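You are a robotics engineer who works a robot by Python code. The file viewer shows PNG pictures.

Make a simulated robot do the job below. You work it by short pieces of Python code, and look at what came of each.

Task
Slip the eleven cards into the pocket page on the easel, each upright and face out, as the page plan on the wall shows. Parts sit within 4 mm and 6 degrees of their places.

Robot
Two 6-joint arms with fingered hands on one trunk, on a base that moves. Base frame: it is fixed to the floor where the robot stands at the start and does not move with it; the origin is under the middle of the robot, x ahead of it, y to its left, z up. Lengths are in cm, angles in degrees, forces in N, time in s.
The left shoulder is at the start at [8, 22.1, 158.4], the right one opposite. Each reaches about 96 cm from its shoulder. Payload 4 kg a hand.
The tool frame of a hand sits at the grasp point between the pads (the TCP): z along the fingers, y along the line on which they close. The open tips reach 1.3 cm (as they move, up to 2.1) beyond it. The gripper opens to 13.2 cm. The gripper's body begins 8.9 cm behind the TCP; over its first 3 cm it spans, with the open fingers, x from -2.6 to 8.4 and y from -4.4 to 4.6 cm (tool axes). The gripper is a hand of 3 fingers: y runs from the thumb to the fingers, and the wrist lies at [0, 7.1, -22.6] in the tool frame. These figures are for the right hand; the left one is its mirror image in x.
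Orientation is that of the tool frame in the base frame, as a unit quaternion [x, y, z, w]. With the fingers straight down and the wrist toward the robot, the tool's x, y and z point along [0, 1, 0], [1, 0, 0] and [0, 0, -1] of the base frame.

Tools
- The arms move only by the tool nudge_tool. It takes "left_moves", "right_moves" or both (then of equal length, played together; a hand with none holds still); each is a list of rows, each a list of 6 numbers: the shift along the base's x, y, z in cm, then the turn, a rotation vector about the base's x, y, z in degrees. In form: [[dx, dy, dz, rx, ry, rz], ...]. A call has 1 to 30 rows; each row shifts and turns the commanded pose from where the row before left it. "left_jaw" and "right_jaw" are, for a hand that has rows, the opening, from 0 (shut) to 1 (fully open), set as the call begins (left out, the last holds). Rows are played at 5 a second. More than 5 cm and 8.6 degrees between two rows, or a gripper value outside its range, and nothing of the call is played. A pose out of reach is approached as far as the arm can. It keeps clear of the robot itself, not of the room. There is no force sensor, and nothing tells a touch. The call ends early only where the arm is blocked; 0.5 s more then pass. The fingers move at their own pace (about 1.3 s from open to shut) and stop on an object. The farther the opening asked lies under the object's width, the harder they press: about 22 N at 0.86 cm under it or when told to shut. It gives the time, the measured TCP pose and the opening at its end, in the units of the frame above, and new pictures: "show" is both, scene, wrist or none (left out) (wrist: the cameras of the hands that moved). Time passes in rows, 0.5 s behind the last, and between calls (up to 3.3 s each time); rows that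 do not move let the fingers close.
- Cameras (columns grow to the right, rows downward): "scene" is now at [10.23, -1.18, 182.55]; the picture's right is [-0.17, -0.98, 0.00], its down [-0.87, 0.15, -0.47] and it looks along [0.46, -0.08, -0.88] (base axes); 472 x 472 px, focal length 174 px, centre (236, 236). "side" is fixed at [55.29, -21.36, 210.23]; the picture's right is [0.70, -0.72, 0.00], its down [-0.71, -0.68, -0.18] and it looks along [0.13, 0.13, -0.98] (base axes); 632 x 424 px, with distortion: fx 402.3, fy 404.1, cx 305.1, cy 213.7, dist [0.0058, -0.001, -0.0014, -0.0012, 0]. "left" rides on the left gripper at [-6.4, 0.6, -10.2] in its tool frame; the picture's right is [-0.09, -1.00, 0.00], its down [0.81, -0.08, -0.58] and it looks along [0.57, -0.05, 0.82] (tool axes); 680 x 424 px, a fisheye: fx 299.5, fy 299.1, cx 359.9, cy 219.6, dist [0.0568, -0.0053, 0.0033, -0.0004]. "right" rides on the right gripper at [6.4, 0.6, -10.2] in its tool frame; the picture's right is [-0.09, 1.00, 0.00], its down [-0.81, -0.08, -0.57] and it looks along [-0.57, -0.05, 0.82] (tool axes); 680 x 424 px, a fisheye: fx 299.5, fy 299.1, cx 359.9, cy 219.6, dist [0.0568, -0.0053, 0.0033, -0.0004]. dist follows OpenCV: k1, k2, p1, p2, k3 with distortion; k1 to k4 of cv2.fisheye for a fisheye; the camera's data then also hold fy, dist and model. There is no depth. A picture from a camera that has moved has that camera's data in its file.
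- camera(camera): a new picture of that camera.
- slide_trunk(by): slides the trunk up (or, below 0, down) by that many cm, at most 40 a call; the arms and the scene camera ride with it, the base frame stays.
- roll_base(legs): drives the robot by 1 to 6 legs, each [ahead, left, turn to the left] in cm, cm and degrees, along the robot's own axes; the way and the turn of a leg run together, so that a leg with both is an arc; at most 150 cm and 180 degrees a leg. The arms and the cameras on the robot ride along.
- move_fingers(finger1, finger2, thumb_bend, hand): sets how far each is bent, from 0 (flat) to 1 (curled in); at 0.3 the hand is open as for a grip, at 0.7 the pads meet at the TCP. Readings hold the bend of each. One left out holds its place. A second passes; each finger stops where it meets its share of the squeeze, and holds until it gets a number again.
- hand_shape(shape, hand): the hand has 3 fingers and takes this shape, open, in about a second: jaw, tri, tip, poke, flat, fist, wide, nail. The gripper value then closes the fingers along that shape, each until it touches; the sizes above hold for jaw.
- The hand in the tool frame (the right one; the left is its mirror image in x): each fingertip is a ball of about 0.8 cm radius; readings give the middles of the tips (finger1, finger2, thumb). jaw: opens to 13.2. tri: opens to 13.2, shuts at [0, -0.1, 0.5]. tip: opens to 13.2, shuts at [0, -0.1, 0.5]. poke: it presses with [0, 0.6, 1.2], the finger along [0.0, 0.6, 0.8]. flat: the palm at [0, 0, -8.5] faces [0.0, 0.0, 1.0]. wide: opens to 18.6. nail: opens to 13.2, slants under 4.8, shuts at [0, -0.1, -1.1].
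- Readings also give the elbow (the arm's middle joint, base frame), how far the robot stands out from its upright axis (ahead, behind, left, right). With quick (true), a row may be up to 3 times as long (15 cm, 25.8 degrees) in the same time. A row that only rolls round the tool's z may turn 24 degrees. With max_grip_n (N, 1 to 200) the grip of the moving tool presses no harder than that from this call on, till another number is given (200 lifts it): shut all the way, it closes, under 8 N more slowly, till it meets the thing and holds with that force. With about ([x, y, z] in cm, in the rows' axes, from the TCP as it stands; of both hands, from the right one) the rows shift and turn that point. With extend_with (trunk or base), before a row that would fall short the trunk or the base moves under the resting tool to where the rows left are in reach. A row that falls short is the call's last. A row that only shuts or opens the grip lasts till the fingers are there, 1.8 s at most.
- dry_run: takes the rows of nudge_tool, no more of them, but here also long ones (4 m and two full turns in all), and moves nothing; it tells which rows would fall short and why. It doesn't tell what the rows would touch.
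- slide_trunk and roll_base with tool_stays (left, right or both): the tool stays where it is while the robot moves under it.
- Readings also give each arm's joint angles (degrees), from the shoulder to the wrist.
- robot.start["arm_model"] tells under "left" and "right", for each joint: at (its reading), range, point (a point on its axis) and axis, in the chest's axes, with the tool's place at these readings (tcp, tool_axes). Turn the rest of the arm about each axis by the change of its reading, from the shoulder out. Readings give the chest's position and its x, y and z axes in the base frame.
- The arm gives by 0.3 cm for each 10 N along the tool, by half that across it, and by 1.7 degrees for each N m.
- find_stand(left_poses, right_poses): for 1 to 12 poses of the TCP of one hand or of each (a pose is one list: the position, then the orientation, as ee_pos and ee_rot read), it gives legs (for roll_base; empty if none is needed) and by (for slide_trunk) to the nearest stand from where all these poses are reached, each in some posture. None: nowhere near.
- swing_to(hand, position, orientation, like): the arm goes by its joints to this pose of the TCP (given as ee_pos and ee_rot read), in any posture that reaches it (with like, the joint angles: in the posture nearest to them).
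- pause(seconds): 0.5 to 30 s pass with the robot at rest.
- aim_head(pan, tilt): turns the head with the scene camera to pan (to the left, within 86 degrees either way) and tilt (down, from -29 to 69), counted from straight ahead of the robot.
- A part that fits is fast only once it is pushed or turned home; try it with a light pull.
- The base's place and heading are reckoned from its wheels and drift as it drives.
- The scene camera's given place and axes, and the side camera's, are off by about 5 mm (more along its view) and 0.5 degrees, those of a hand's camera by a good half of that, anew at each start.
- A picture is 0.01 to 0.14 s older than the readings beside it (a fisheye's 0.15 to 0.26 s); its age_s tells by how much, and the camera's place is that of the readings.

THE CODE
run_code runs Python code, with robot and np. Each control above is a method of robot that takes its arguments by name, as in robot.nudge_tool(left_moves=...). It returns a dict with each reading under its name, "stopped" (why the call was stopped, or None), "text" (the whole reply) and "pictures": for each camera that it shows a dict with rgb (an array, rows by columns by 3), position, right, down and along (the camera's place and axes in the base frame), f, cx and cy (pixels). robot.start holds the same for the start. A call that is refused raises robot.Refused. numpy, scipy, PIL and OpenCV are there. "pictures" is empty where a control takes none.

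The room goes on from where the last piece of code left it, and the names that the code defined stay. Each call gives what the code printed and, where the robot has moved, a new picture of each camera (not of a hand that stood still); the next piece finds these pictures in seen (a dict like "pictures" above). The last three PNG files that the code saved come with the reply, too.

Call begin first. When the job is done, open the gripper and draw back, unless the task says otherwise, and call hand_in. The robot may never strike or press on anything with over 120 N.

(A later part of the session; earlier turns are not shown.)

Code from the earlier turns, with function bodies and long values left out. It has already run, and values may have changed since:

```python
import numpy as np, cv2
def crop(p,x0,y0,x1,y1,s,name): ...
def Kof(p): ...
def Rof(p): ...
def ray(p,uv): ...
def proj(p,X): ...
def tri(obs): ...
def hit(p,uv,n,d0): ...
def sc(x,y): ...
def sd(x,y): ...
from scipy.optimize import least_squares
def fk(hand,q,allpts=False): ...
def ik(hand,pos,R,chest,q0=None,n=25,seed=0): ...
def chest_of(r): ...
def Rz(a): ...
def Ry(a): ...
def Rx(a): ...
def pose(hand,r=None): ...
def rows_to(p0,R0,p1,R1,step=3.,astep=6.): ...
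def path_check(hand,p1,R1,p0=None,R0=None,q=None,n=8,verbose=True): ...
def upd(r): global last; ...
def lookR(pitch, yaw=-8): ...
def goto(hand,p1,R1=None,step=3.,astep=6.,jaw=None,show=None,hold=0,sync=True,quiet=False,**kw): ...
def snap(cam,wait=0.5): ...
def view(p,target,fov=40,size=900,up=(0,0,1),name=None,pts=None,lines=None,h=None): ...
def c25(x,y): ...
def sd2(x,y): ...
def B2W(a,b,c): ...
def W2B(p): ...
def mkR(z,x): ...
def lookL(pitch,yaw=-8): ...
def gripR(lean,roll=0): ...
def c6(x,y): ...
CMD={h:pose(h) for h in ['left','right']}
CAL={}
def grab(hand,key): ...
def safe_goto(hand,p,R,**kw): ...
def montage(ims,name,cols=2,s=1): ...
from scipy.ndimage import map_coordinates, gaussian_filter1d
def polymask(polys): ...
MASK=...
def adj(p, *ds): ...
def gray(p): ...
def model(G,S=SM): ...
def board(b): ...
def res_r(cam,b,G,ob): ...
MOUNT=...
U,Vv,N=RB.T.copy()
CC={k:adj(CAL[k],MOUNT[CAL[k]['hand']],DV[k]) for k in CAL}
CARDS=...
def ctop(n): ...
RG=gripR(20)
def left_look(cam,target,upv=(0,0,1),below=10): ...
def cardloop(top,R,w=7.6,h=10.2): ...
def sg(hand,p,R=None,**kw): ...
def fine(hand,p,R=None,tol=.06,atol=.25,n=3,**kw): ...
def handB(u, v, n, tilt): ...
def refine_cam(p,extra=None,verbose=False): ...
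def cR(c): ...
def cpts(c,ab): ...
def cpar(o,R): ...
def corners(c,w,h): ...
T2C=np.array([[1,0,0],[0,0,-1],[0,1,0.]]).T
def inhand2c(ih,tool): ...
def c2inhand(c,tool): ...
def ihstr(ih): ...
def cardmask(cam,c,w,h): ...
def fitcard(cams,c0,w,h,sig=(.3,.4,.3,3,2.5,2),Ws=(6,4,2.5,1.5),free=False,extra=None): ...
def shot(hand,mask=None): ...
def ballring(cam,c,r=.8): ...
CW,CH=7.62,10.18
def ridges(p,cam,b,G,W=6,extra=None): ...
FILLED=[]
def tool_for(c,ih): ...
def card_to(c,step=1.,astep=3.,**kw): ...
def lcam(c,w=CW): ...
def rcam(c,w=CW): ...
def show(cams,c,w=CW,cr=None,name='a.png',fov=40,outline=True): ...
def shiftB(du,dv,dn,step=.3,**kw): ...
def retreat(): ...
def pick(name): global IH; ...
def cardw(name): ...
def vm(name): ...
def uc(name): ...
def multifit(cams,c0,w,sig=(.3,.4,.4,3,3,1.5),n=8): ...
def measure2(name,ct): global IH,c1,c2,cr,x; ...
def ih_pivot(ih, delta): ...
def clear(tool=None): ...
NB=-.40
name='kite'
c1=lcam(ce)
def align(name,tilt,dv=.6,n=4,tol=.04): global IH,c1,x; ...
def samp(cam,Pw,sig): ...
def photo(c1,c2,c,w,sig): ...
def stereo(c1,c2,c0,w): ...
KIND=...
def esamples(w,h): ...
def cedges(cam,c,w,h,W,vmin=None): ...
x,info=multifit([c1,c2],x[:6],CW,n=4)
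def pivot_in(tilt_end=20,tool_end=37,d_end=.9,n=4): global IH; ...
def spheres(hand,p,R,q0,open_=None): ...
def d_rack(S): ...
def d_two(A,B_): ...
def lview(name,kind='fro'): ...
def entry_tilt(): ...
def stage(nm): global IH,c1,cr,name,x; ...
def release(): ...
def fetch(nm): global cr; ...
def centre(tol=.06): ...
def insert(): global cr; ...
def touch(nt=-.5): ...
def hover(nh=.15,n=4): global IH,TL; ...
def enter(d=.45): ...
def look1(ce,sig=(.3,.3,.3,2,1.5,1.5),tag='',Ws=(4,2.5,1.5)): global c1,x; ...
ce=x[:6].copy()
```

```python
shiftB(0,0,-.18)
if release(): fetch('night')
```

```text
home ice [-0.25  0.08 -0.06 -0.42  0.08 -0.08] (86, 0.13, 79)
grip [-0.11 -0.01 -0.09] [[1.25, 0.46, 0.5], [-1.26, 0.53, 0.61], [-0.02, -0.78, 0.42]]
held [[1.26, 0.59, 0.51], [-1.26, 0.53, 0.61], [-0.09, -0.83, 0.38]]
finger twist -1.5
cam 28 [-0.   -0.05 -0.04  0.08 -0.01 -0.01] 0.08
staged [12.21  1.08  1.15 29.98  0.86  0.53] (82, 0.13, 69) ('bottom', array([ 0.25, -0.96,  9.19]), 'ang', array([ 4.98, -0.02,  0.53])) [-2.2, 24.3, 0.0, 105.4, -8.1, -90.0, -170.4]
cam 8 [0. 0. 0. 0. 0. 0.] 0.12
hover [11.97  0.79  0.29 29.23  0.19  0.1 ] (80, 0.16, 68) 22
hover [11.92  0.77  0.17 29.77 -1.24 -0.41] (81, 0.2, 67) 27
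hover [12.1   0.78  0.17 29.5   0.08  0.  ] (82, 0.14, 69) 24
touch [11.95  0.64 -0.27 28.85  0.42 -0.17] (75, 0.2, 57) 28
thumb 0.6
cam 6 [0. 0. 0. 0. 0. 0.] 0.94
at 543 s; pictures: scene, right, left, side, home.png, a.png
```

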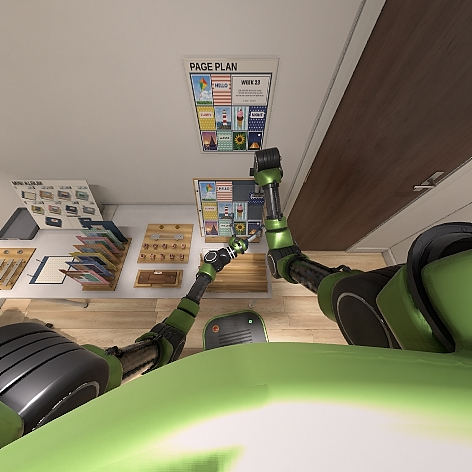

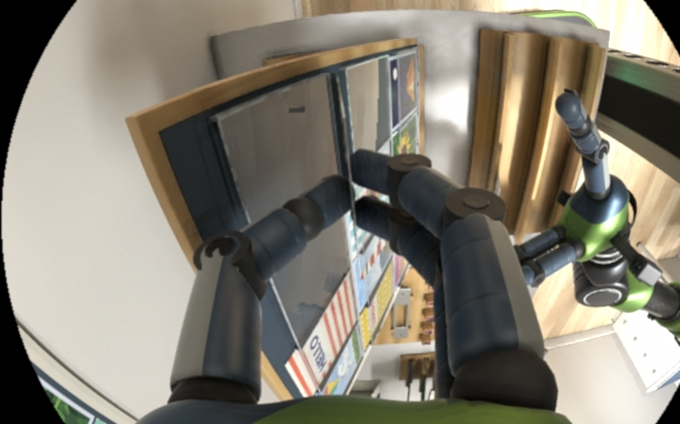

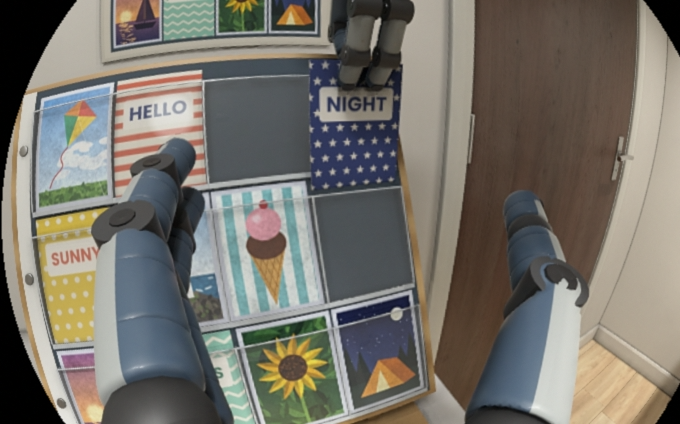

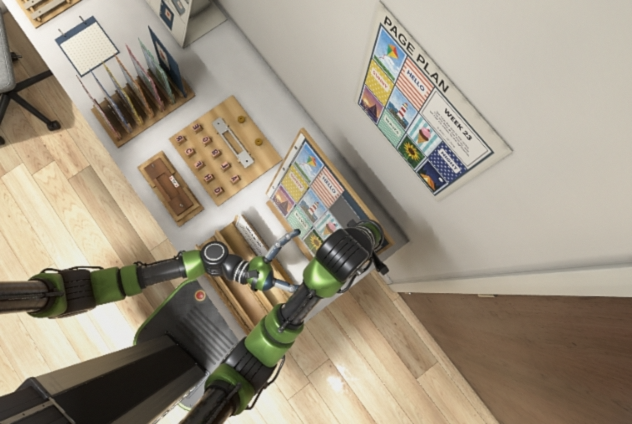

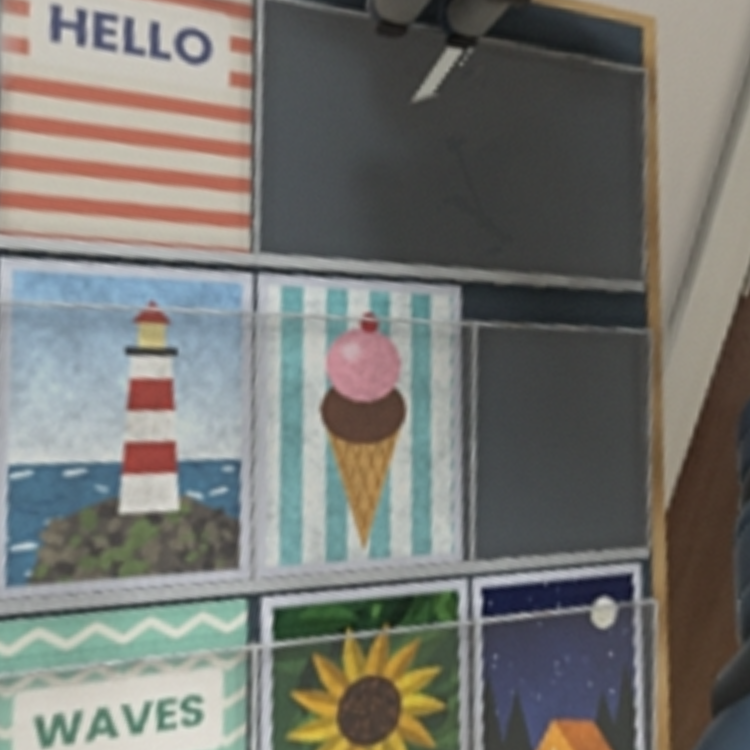

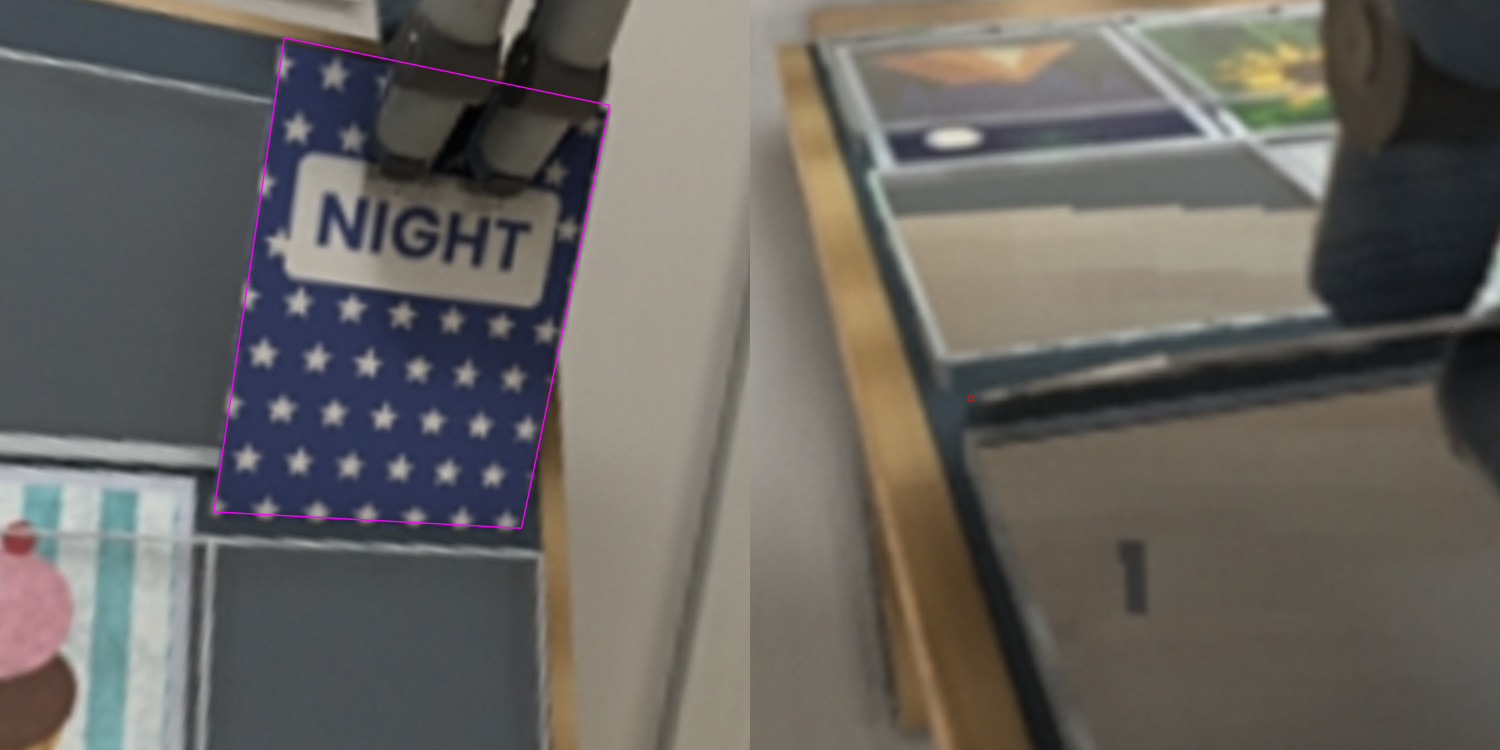

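```python
shiftB(0,0,-.1)
ce=x[:6].copy(); ce[2]=NB; look1(ce,sig=(.3,.3,.06,2,1.,1.),tag='again')
if centre(): print(enter())
cr=rcam(x); show([c1],x,cr=cr,fov=30,outline=False)
```

```text
again [11.87  0.15 -0.39 28.02  0.74 -0.28] (80, 0.2, 63) 28
centre [11.92  0.15 -0.45 28.69  1.43 -0.69] (79, 0.18, 65) 21
centre [11.92  0.14 -0.42 29.48  1.91 -0.88] (79, 0.16, 62) 23
centre [12.05  0.15 -0.43 28.04  1.65 -0.54] (78, 0.15, 64) 22
in [12.19 -0.06 -0.53 28.56  0.25 -0.13] (75, 0.16, 62) 21
False
cam 7 [0. 0. 0. 0. 0. 0.] 1.66
at 551 s; pictures: scene, right, side, a.png
```

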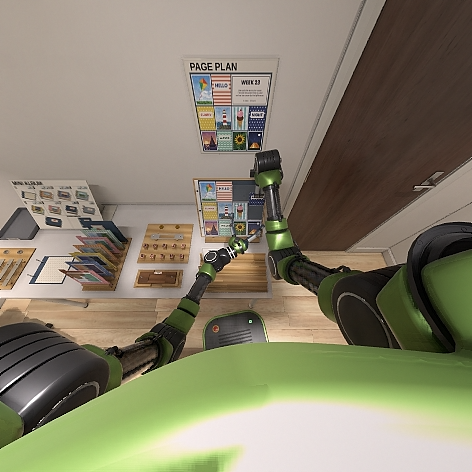

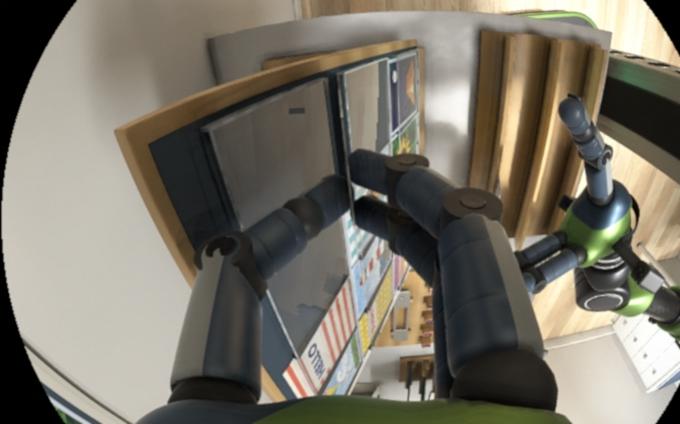

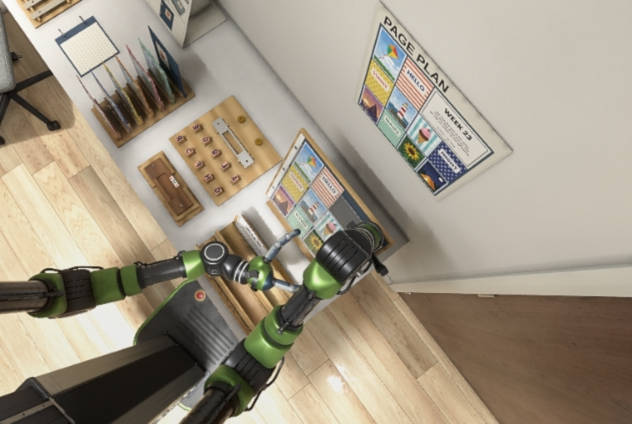

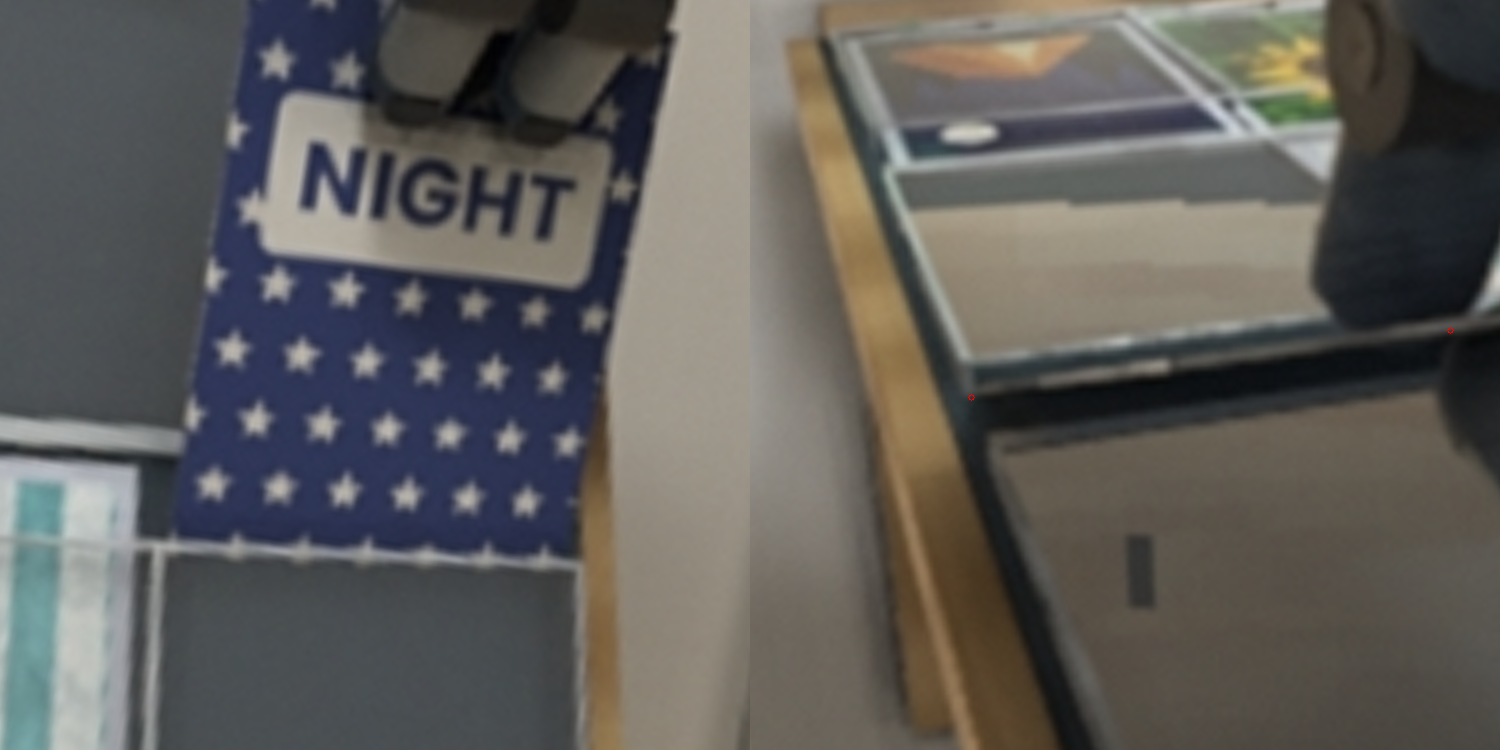

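```python
shiftB(0,1.2,.0,step=.3); shiftB(-.1,0,.5,step=.3)
ce=np.array([12.05,1.1,.05,29.5,0,0]); look1(ce,tag='ref',sig=(.3,.3,.3,2,1.5,1.5))
show([c1],x,fov=32,name='a.png')
v_=view(c1,B2W(x[0],x[1],x[2]),fov=22,size=1000,h=400,up=Vv,pts=corners(x,CW,CH),name='b.png')
```

```text
ref [12.19  1.22 -0.2  29.53  0.62 -0.02] (81, 0.19, 67) 26
at 554 s; pictures: scene, right, side, a.png, b.png
```

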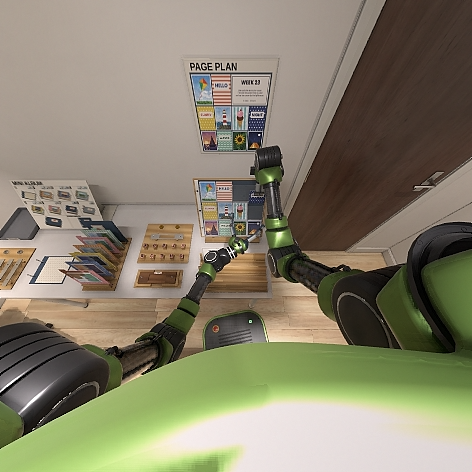

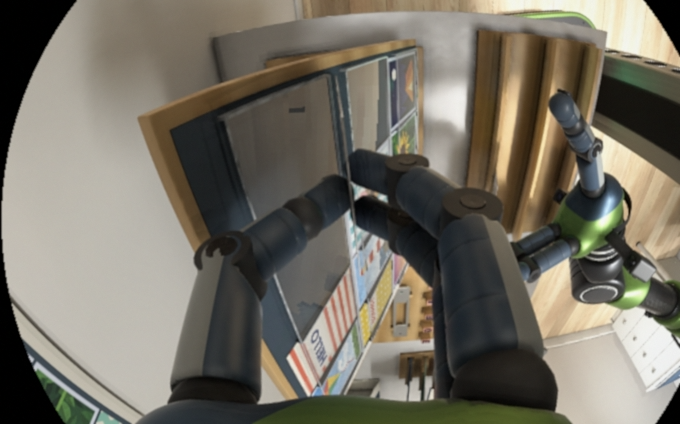

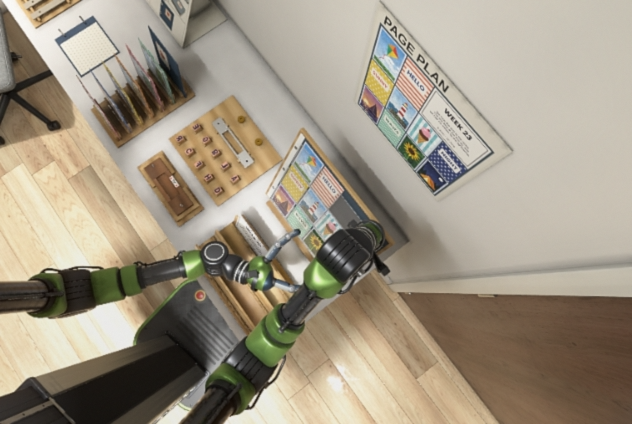

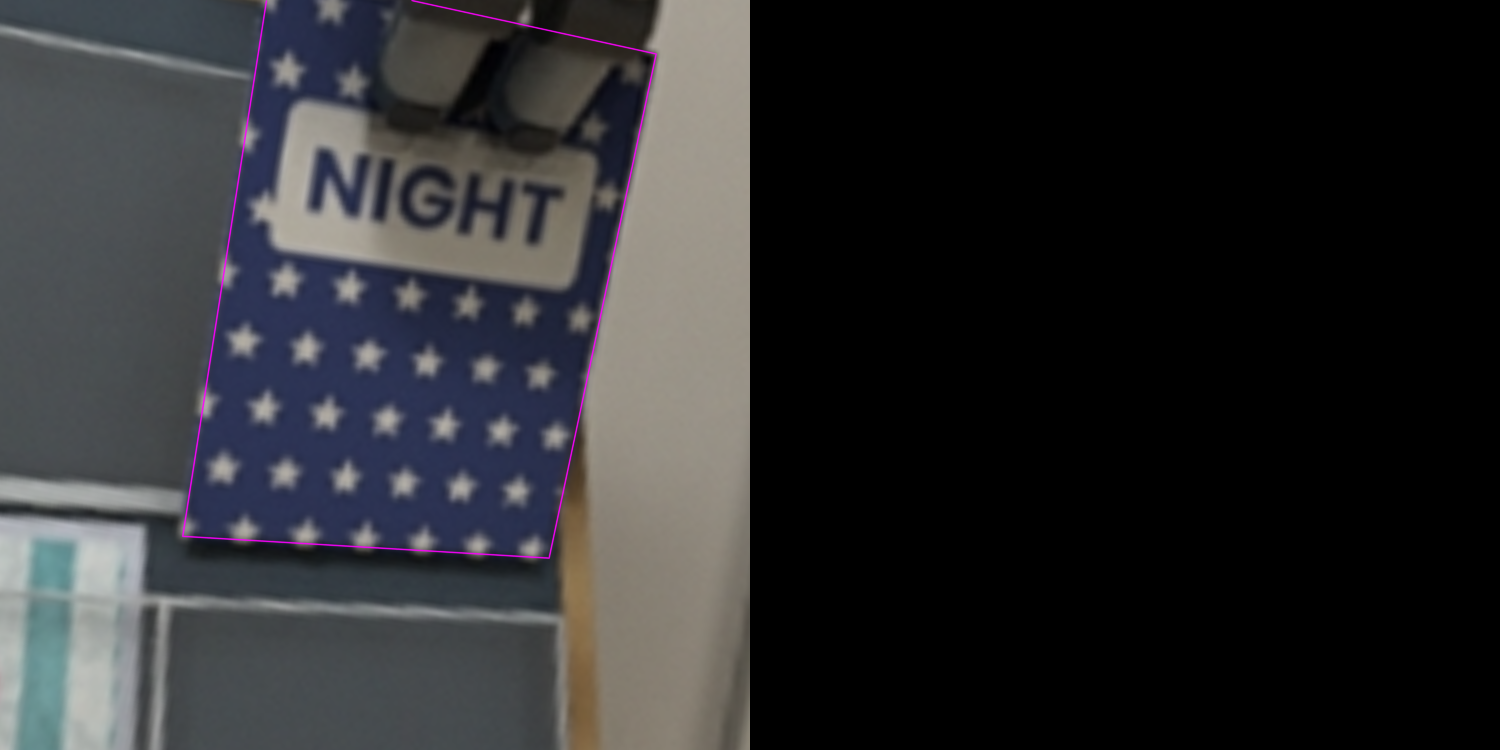

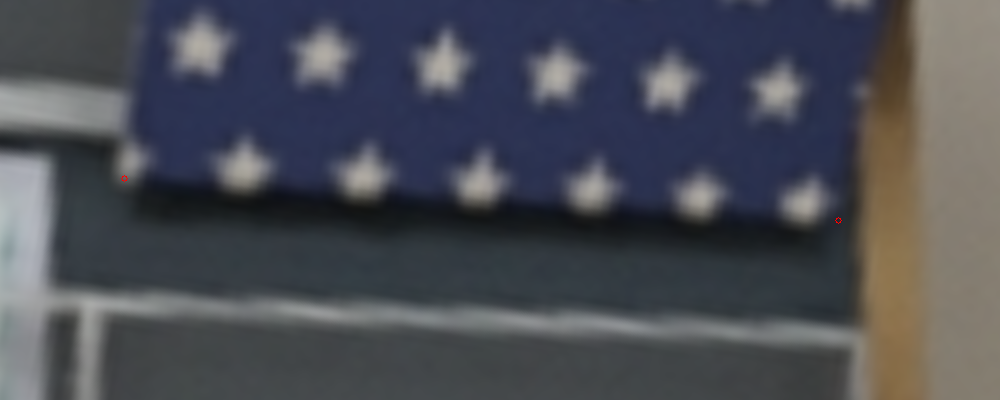

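```python
a_,b_=np.meshgrid(np.arange(-3.5,3.51,.12),np.arange(1.0,7.3,.12)); TAB=np.c_[a_.ravel(),b_.ravel()]
xref=x[:6].copy(); cref=c1
TPL={s:samp(cref,cpts(xref,TAB),s).mean(1) for s in (2.5,1.4,.8)}
def nrm(a): return (a-a.mean())/a.std()
def track(ce,tag='',contact=True):
    global c1,x
    p=shot('left'); ce=np.array(ce[:6],float); c1=refine_cam(p,cardmask(adj(p,MOUNT['left']),ce,CW,CH)); sg_=np.array([.3,.4,.3,2,1.5,1.5]); best=None
    for dv in (0,-.35,.35):
        z=ce+[0,dv,0,0,0,0]
        for s in (2.5,1.4,.8):
            r_=least_squares(lambda c:np.r_[(nrm(samp(c1,cpts(c,TAB),s).mean(1))-nrm(TPL[s]))*2,(c-ce)/sg_],z,x_scale=sg_,jac='3-point',max_nfev=30); z=r_.x
        if best is None or r_.cost<best.cost: best=r_
    z=best.x; o=B2W(*z[:3]); d=o-c1['position']; zc=z.copy()
    if contact: zc[:3]=W2B(o+d*(NB-z[2])/(d@N))
    x=np.r_[zc,CW,CH]; print(tag,'raw',z,'on backing',zc[:3],'rms',round(np.sqrt(2*best.cost/len(TAB))/2,3),c1['nob'],c1['d']); return x
xx=xref.copy(); IH=c2inhand(xx,CMD['right'])
ct=np.array([uc(name)+.04,.75,-.2,29.5,0,0]); card_to(ct,step=.2); track(ct,'hover',False)
IH=c2inhand(x[:6],CMD['right'])
ct=np.array([uc(name)+.04,.6,-.68,29.5,0,0]); card_to(ct,step=.15); track(ct,'touch')
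cr=rcam(x); show([c1],x,cr=cr,fov=30)
```

```text
hover raw [12.03  0.71 -0.25 30.06 -0.93  0.  ] on backing [12.03  0.71 -0.25] rms 0.066 28 [ 0.   -0.06 -0.02  0.09  0.    0.  ]
touch raw [11.97  0.57 -0.55 29.02  0.14 -0.01] on backing [11.92  0.55 -0.4 ] rms 0.077 28 [-0.   -0.06 -0.02  0.09 -0.   -0.01]
cam 8 [0. 0. 0. 0. 0. 0.] 0.46
at 557 s; pictures: scene, right, side, a.png
```

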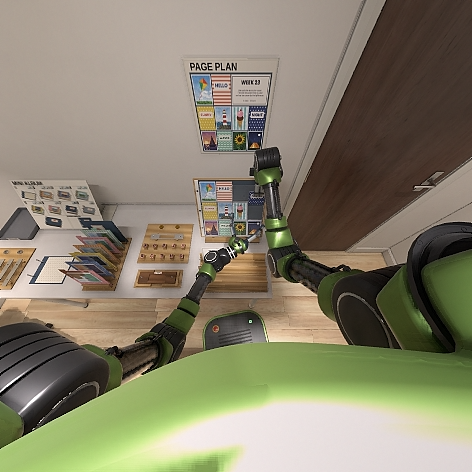

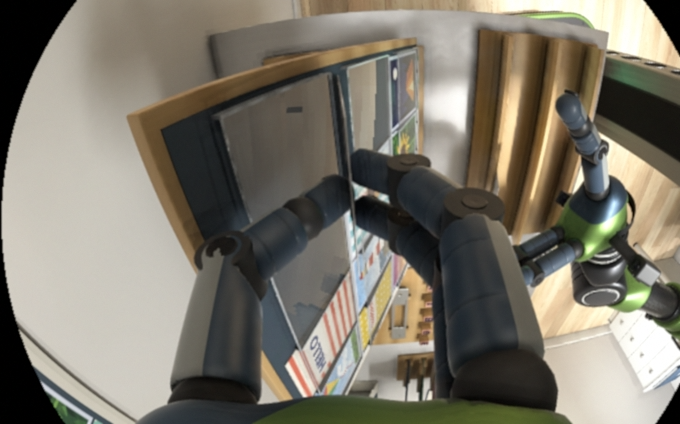

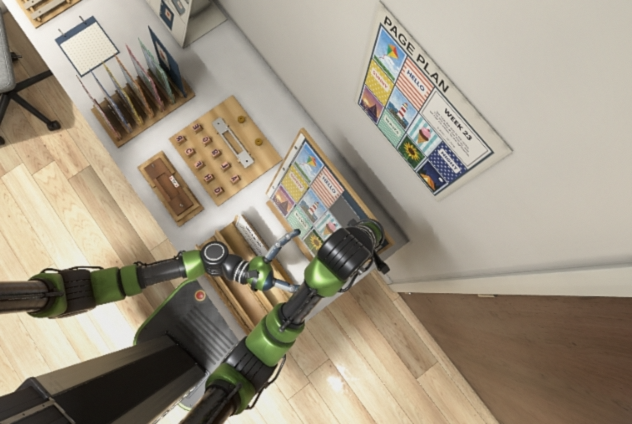

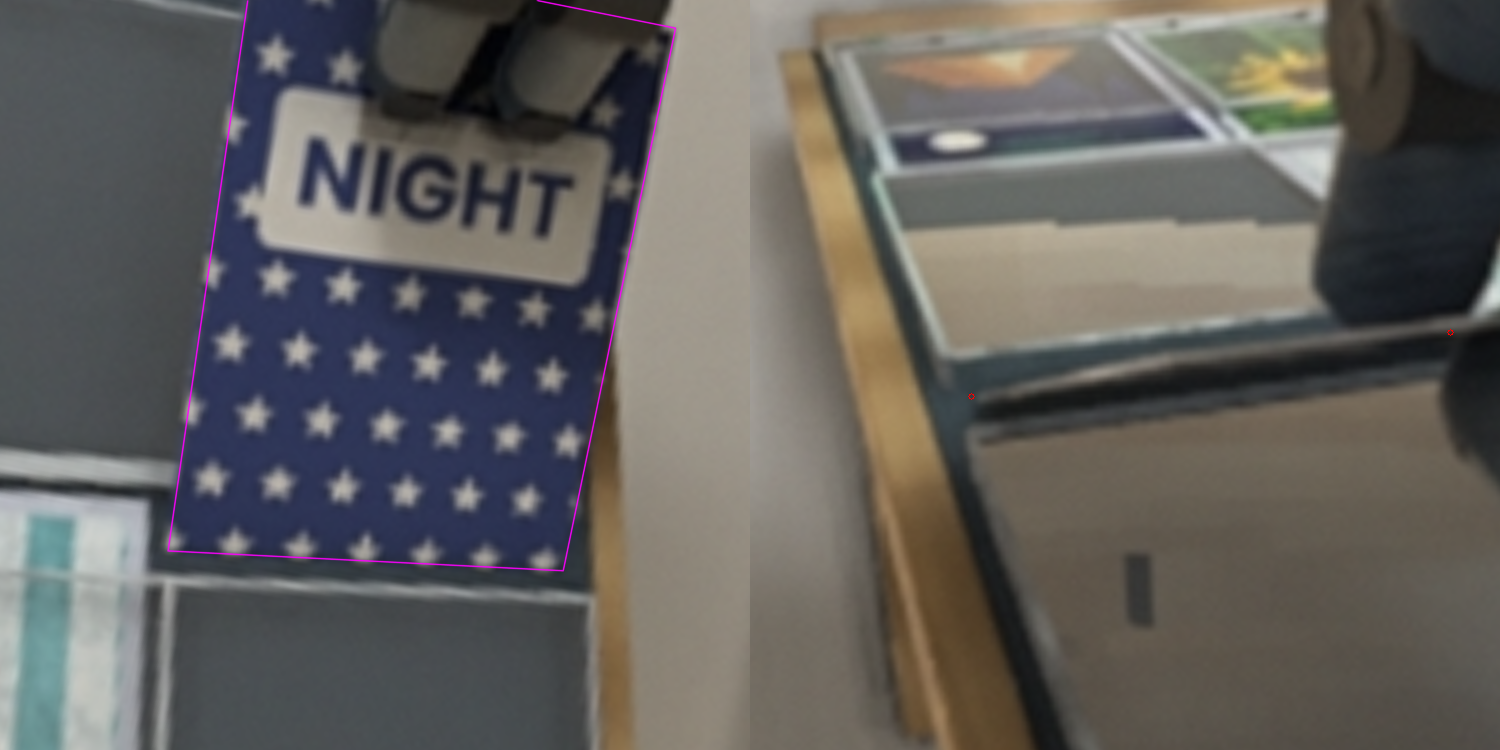

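```python
look_edges=look1
def look1(ce,sig=None,tag='',Ws=None): return track(ce,tag)
ok=enter(); print(ok); va=view(c1,B2W(x[0],x[1]+2,0),fov=30,size=750,up=Vv)['ov']
if ok:
    ce=pivot_in(21,39,.85); look1(ce,tag='piv')
vb=view(c1,B2W(x[0],x[1]+2,0),fov=30,size=750,up=Vv)['ov']; montage([va,vb],'a.png')
```

```text
in raw [12.05 -0.45 -0.57 29.02 -0.14  0.01] on backing [11.98 -0.47 -0.4 ] rms 0.083 23 [ 0.   -0.05 -0.02  0.08 -0.    0.02]
True
delta 23.1 thumb [[13.77, 1.22], [12.65, 0.7], [11.58, 1.7], [9.13, 1.71], [17.12, 4.71]]
piv raw [12.06 -0.75 -0.69 21.51 -0.08 -0.22] on backing [11.96 -0.78 -0.4 ] rms 0.214 22 [-0.   -0.05 -0.01  0.08 -0.01  0.02]
at 564 s; pictures: scene, right, side, a.png
```

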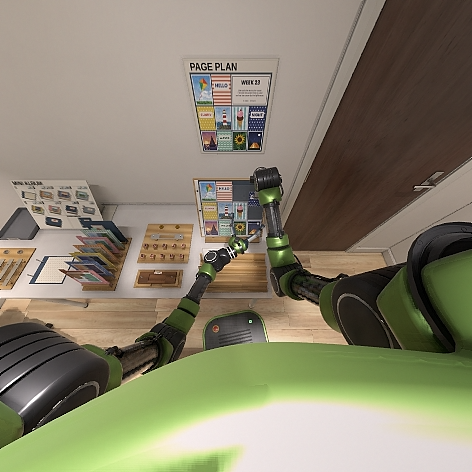

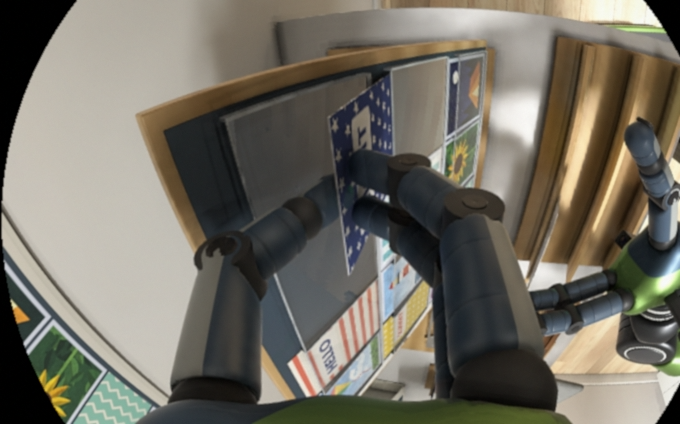

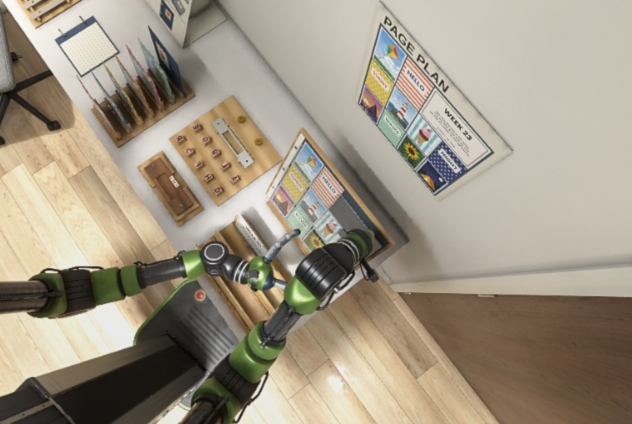

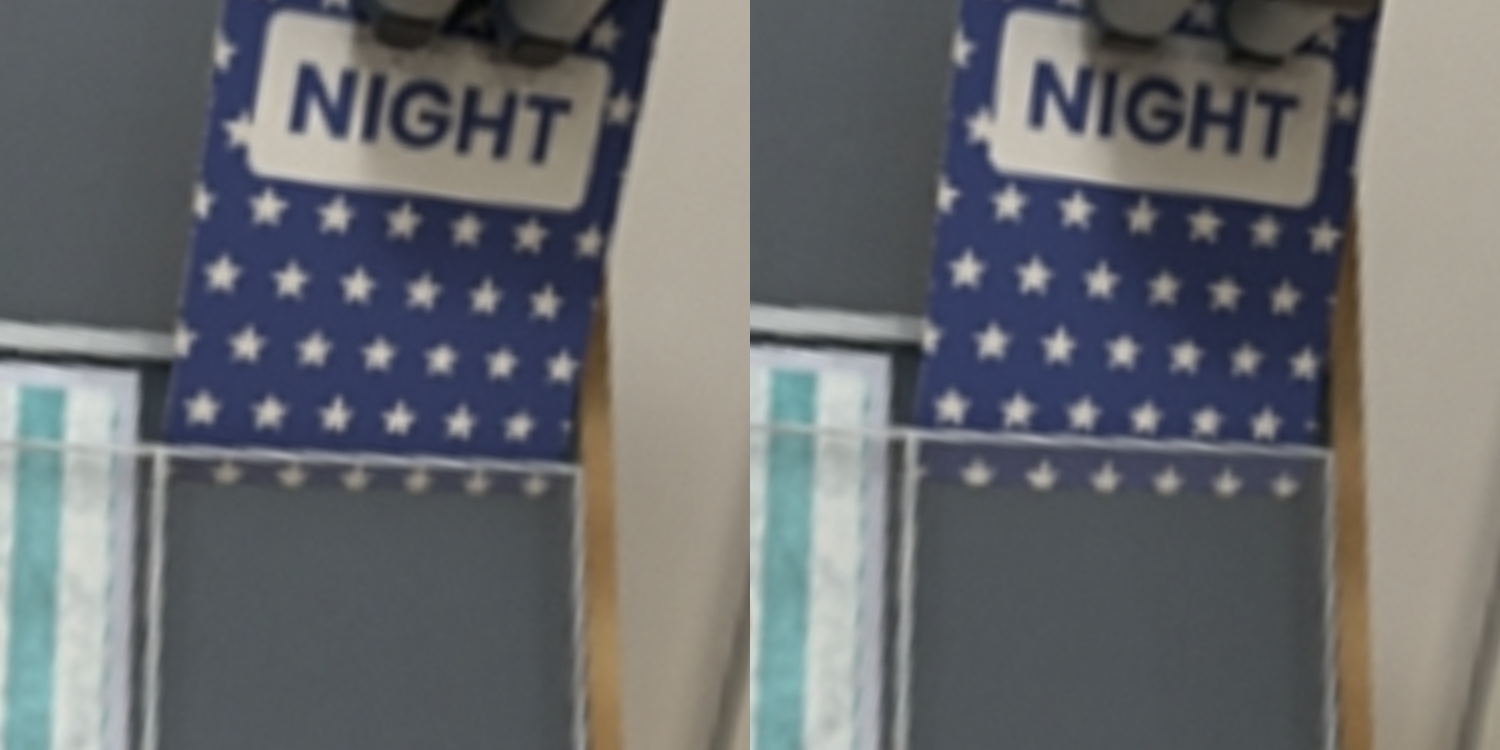

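```python
look1=look_edges
print(release())
name='week'
top=ctop('week'); Rc=RG@T2C
cw0=cpar(top-Rc[:,1]*CH,Rc)
ims=[]
for k in ['l5','k2','k3','l6']:
    cam=CC[k]; cam['mask']=CAL[k]['mask']
    a_,b_=np.meshgrid(np.arange(-9,9,1/80),np.arange(11,5.5,-1/80))
    uv=proj(cam,cpts(cw0,np.c_[a_.ravel(),b_.ravel()])).reshape(*a_.shape,2).astype(np.float32)
    im=cv2.remap(cam['rgb'],uv[...,0],uv[...,1],cv2.INTER_CUBIC)
    for aa in (-7.62,7.62):
        xq=int((aa+9)*80); cv2.line(im,(xq,0),(xq,50),(255,0,255),1); cv2.line(im,(xq,380),(xq,440),(255,0,255),1)
    ims.append(im)
montage(ims[:3],'a.png',cols=1); name='night'
```

```text
home night [ 0.07 -0.09  0.08  0.53 -0.53  0.21] (76, 0.53, 37)
False
at 568 s; pictures: scene, right, side, home.png, a.png
```

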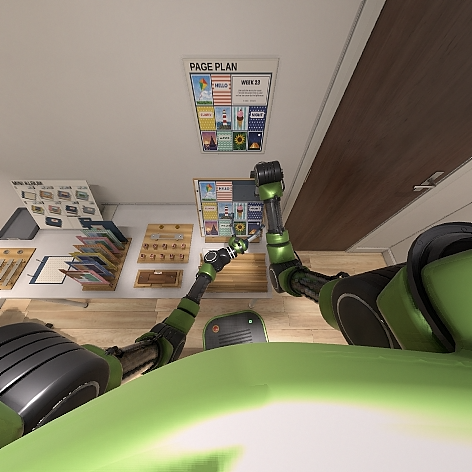

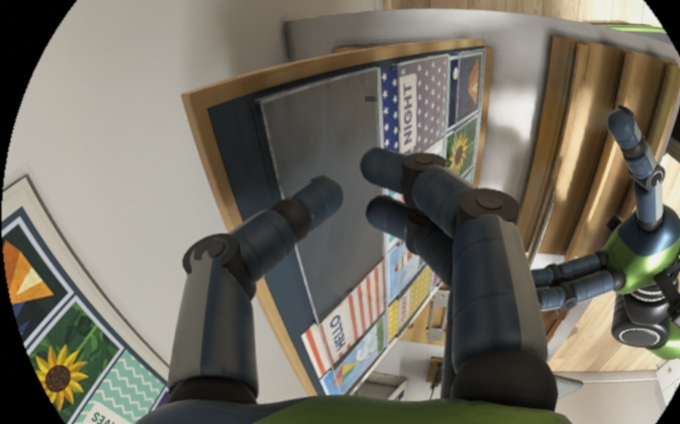

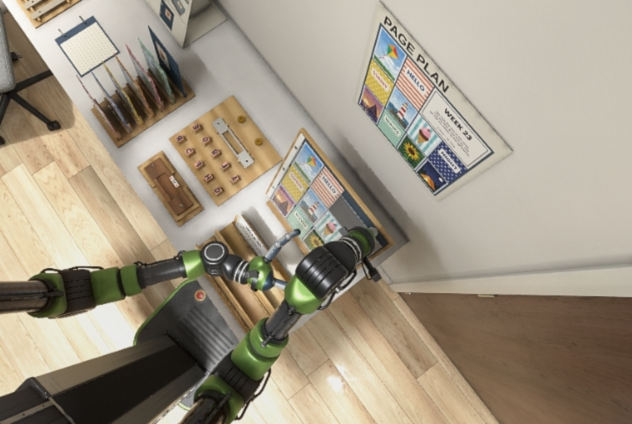

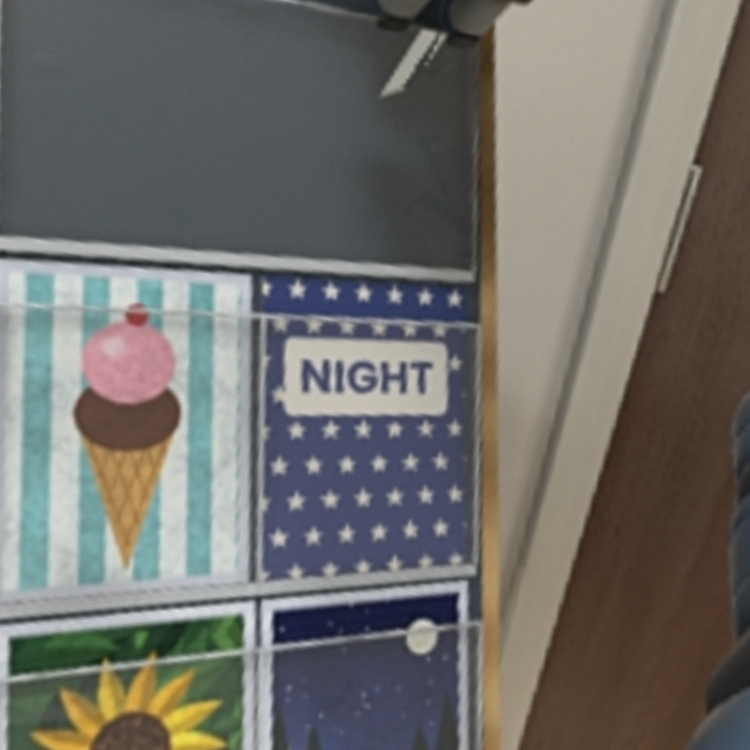

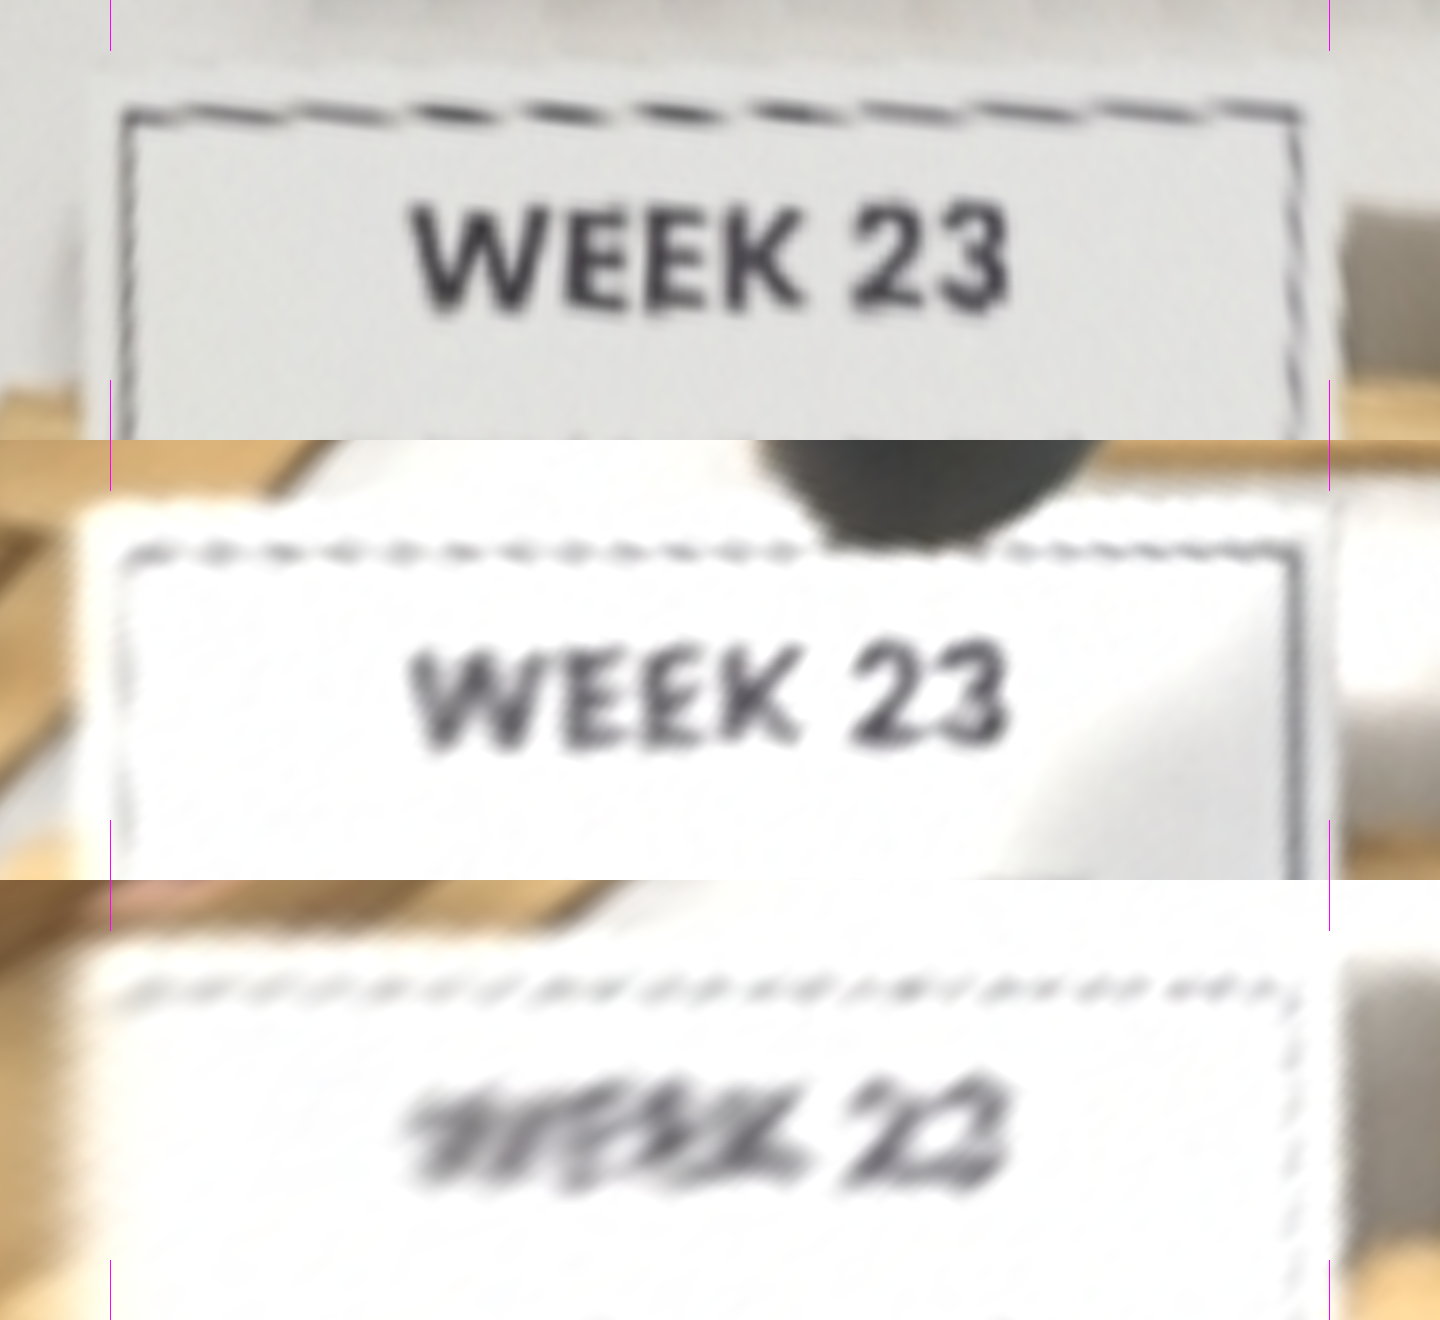

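```python
FILLED.append((12,0,CW)); CARDS['week']=(55.85,9.7)
def cardw(name): return 15.64 if name=='week' else CW
cedges_old=cedges
def cedges(cam,c,w,h,W,vmin=None):
    out=cedges_old(cam,c,w,h,min(W,3) if name=='week' else W)
    if name!='week': return out
    S=[]; a=7.305/w; b=.54/h
    for s in np.arange(b+.04,1-b-.03,.035): S+=[(-a,s,-1,0),(a,s,1,0)]
    for s in np.arange(-a+.03,a-.02,.025):
        S.append((s,b,0,-1))
        if abs(s*w)>3: S.append((s,1-b,0,1))
    S=np.array(S); ab=S[:,:2]*[w,h]; p0=proj(cam,cpts(c,ab))
    t=proj(cam,cpts(c,ab+.05*np.c_[-S[:,3],S[:,2]]))-p0; t/=np.linalg.norm(t,axis=1)[:,None]; nn=np.c_[-t[:,1],t[:,0]]
    g=gray(cam); ss=np.arange(-W-4,W+4.01,.25); o2=[]; m=MASK[cam['mask']]
    for i,(x_,y_) in enumerate(p0):
        if not(6<x_<674 and 6<y_<418) or m[int(y_),int(x_)]: continue
        pr=gaussian_filter1d(np.mean([map_coordinates(g,[y_+ss*nn[i,1]+e*t[i,1],x_+ss*nn[i,0]+e*t[i,0]],order=1) for e in (-3,-1.5,0,1.5,3)],0),2)
        sc_=np.full(len(ss),-1.); sc_[11:-11]=np.minimum(pr[:-22],pr[22:])-pr[11:-11]; sc_[np.abs(ss)>W]=-1
        k=int(np.argmax(sc_))
        if sc_[k]<15: continue
        k=k-4+int(np.argmin(pr[k-4:k+5])); den=pr[k-1]-2*pr[k]+pr[k+1]
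        s=ss[k]+(.125*(pr[k-1]-pr[k+1])/den if den>1e-6 else 0)
        o2.append((*S[i,:2],*(p0[i]+s*nn[i]),*nn[i]))
    return np.r_[out,np.array(o2).reshape(-1,6)]
retreat(); pick('week'); stage('week')
```

```text
grip [ 0.1  -0.17  0.05] [[1.2, 0.62, 0.47], [-1.2, 0.51, 0.58], [0.05, -0.74, 0.37]]
held [[1.19, 0.73, 0.53], [-1.19, 0.55, 0.48], [0.05, -0.74, 0.37]]
finger twist -4.4
cam 20 [-0.01  0.03  0.03 -0.04 -0.02 -0.04] 0.08
staged [ 7.76 11.73  1.58 29.04 -1.79 -0.9 ] (198, 0.13, 190) ('bottom', array([-0.21, -0.53,  9.15]), 'ang', array([ 4.04, -4.42, -0.94])) [-5.3, 39.8, 0.0, 97.2, -9.0, -97.7, -170.8]
cam 1 [0. 0. 0. 0. 0. 0.] 0.23
at 595 s; pictures: scene, right, left, side, a.png
```

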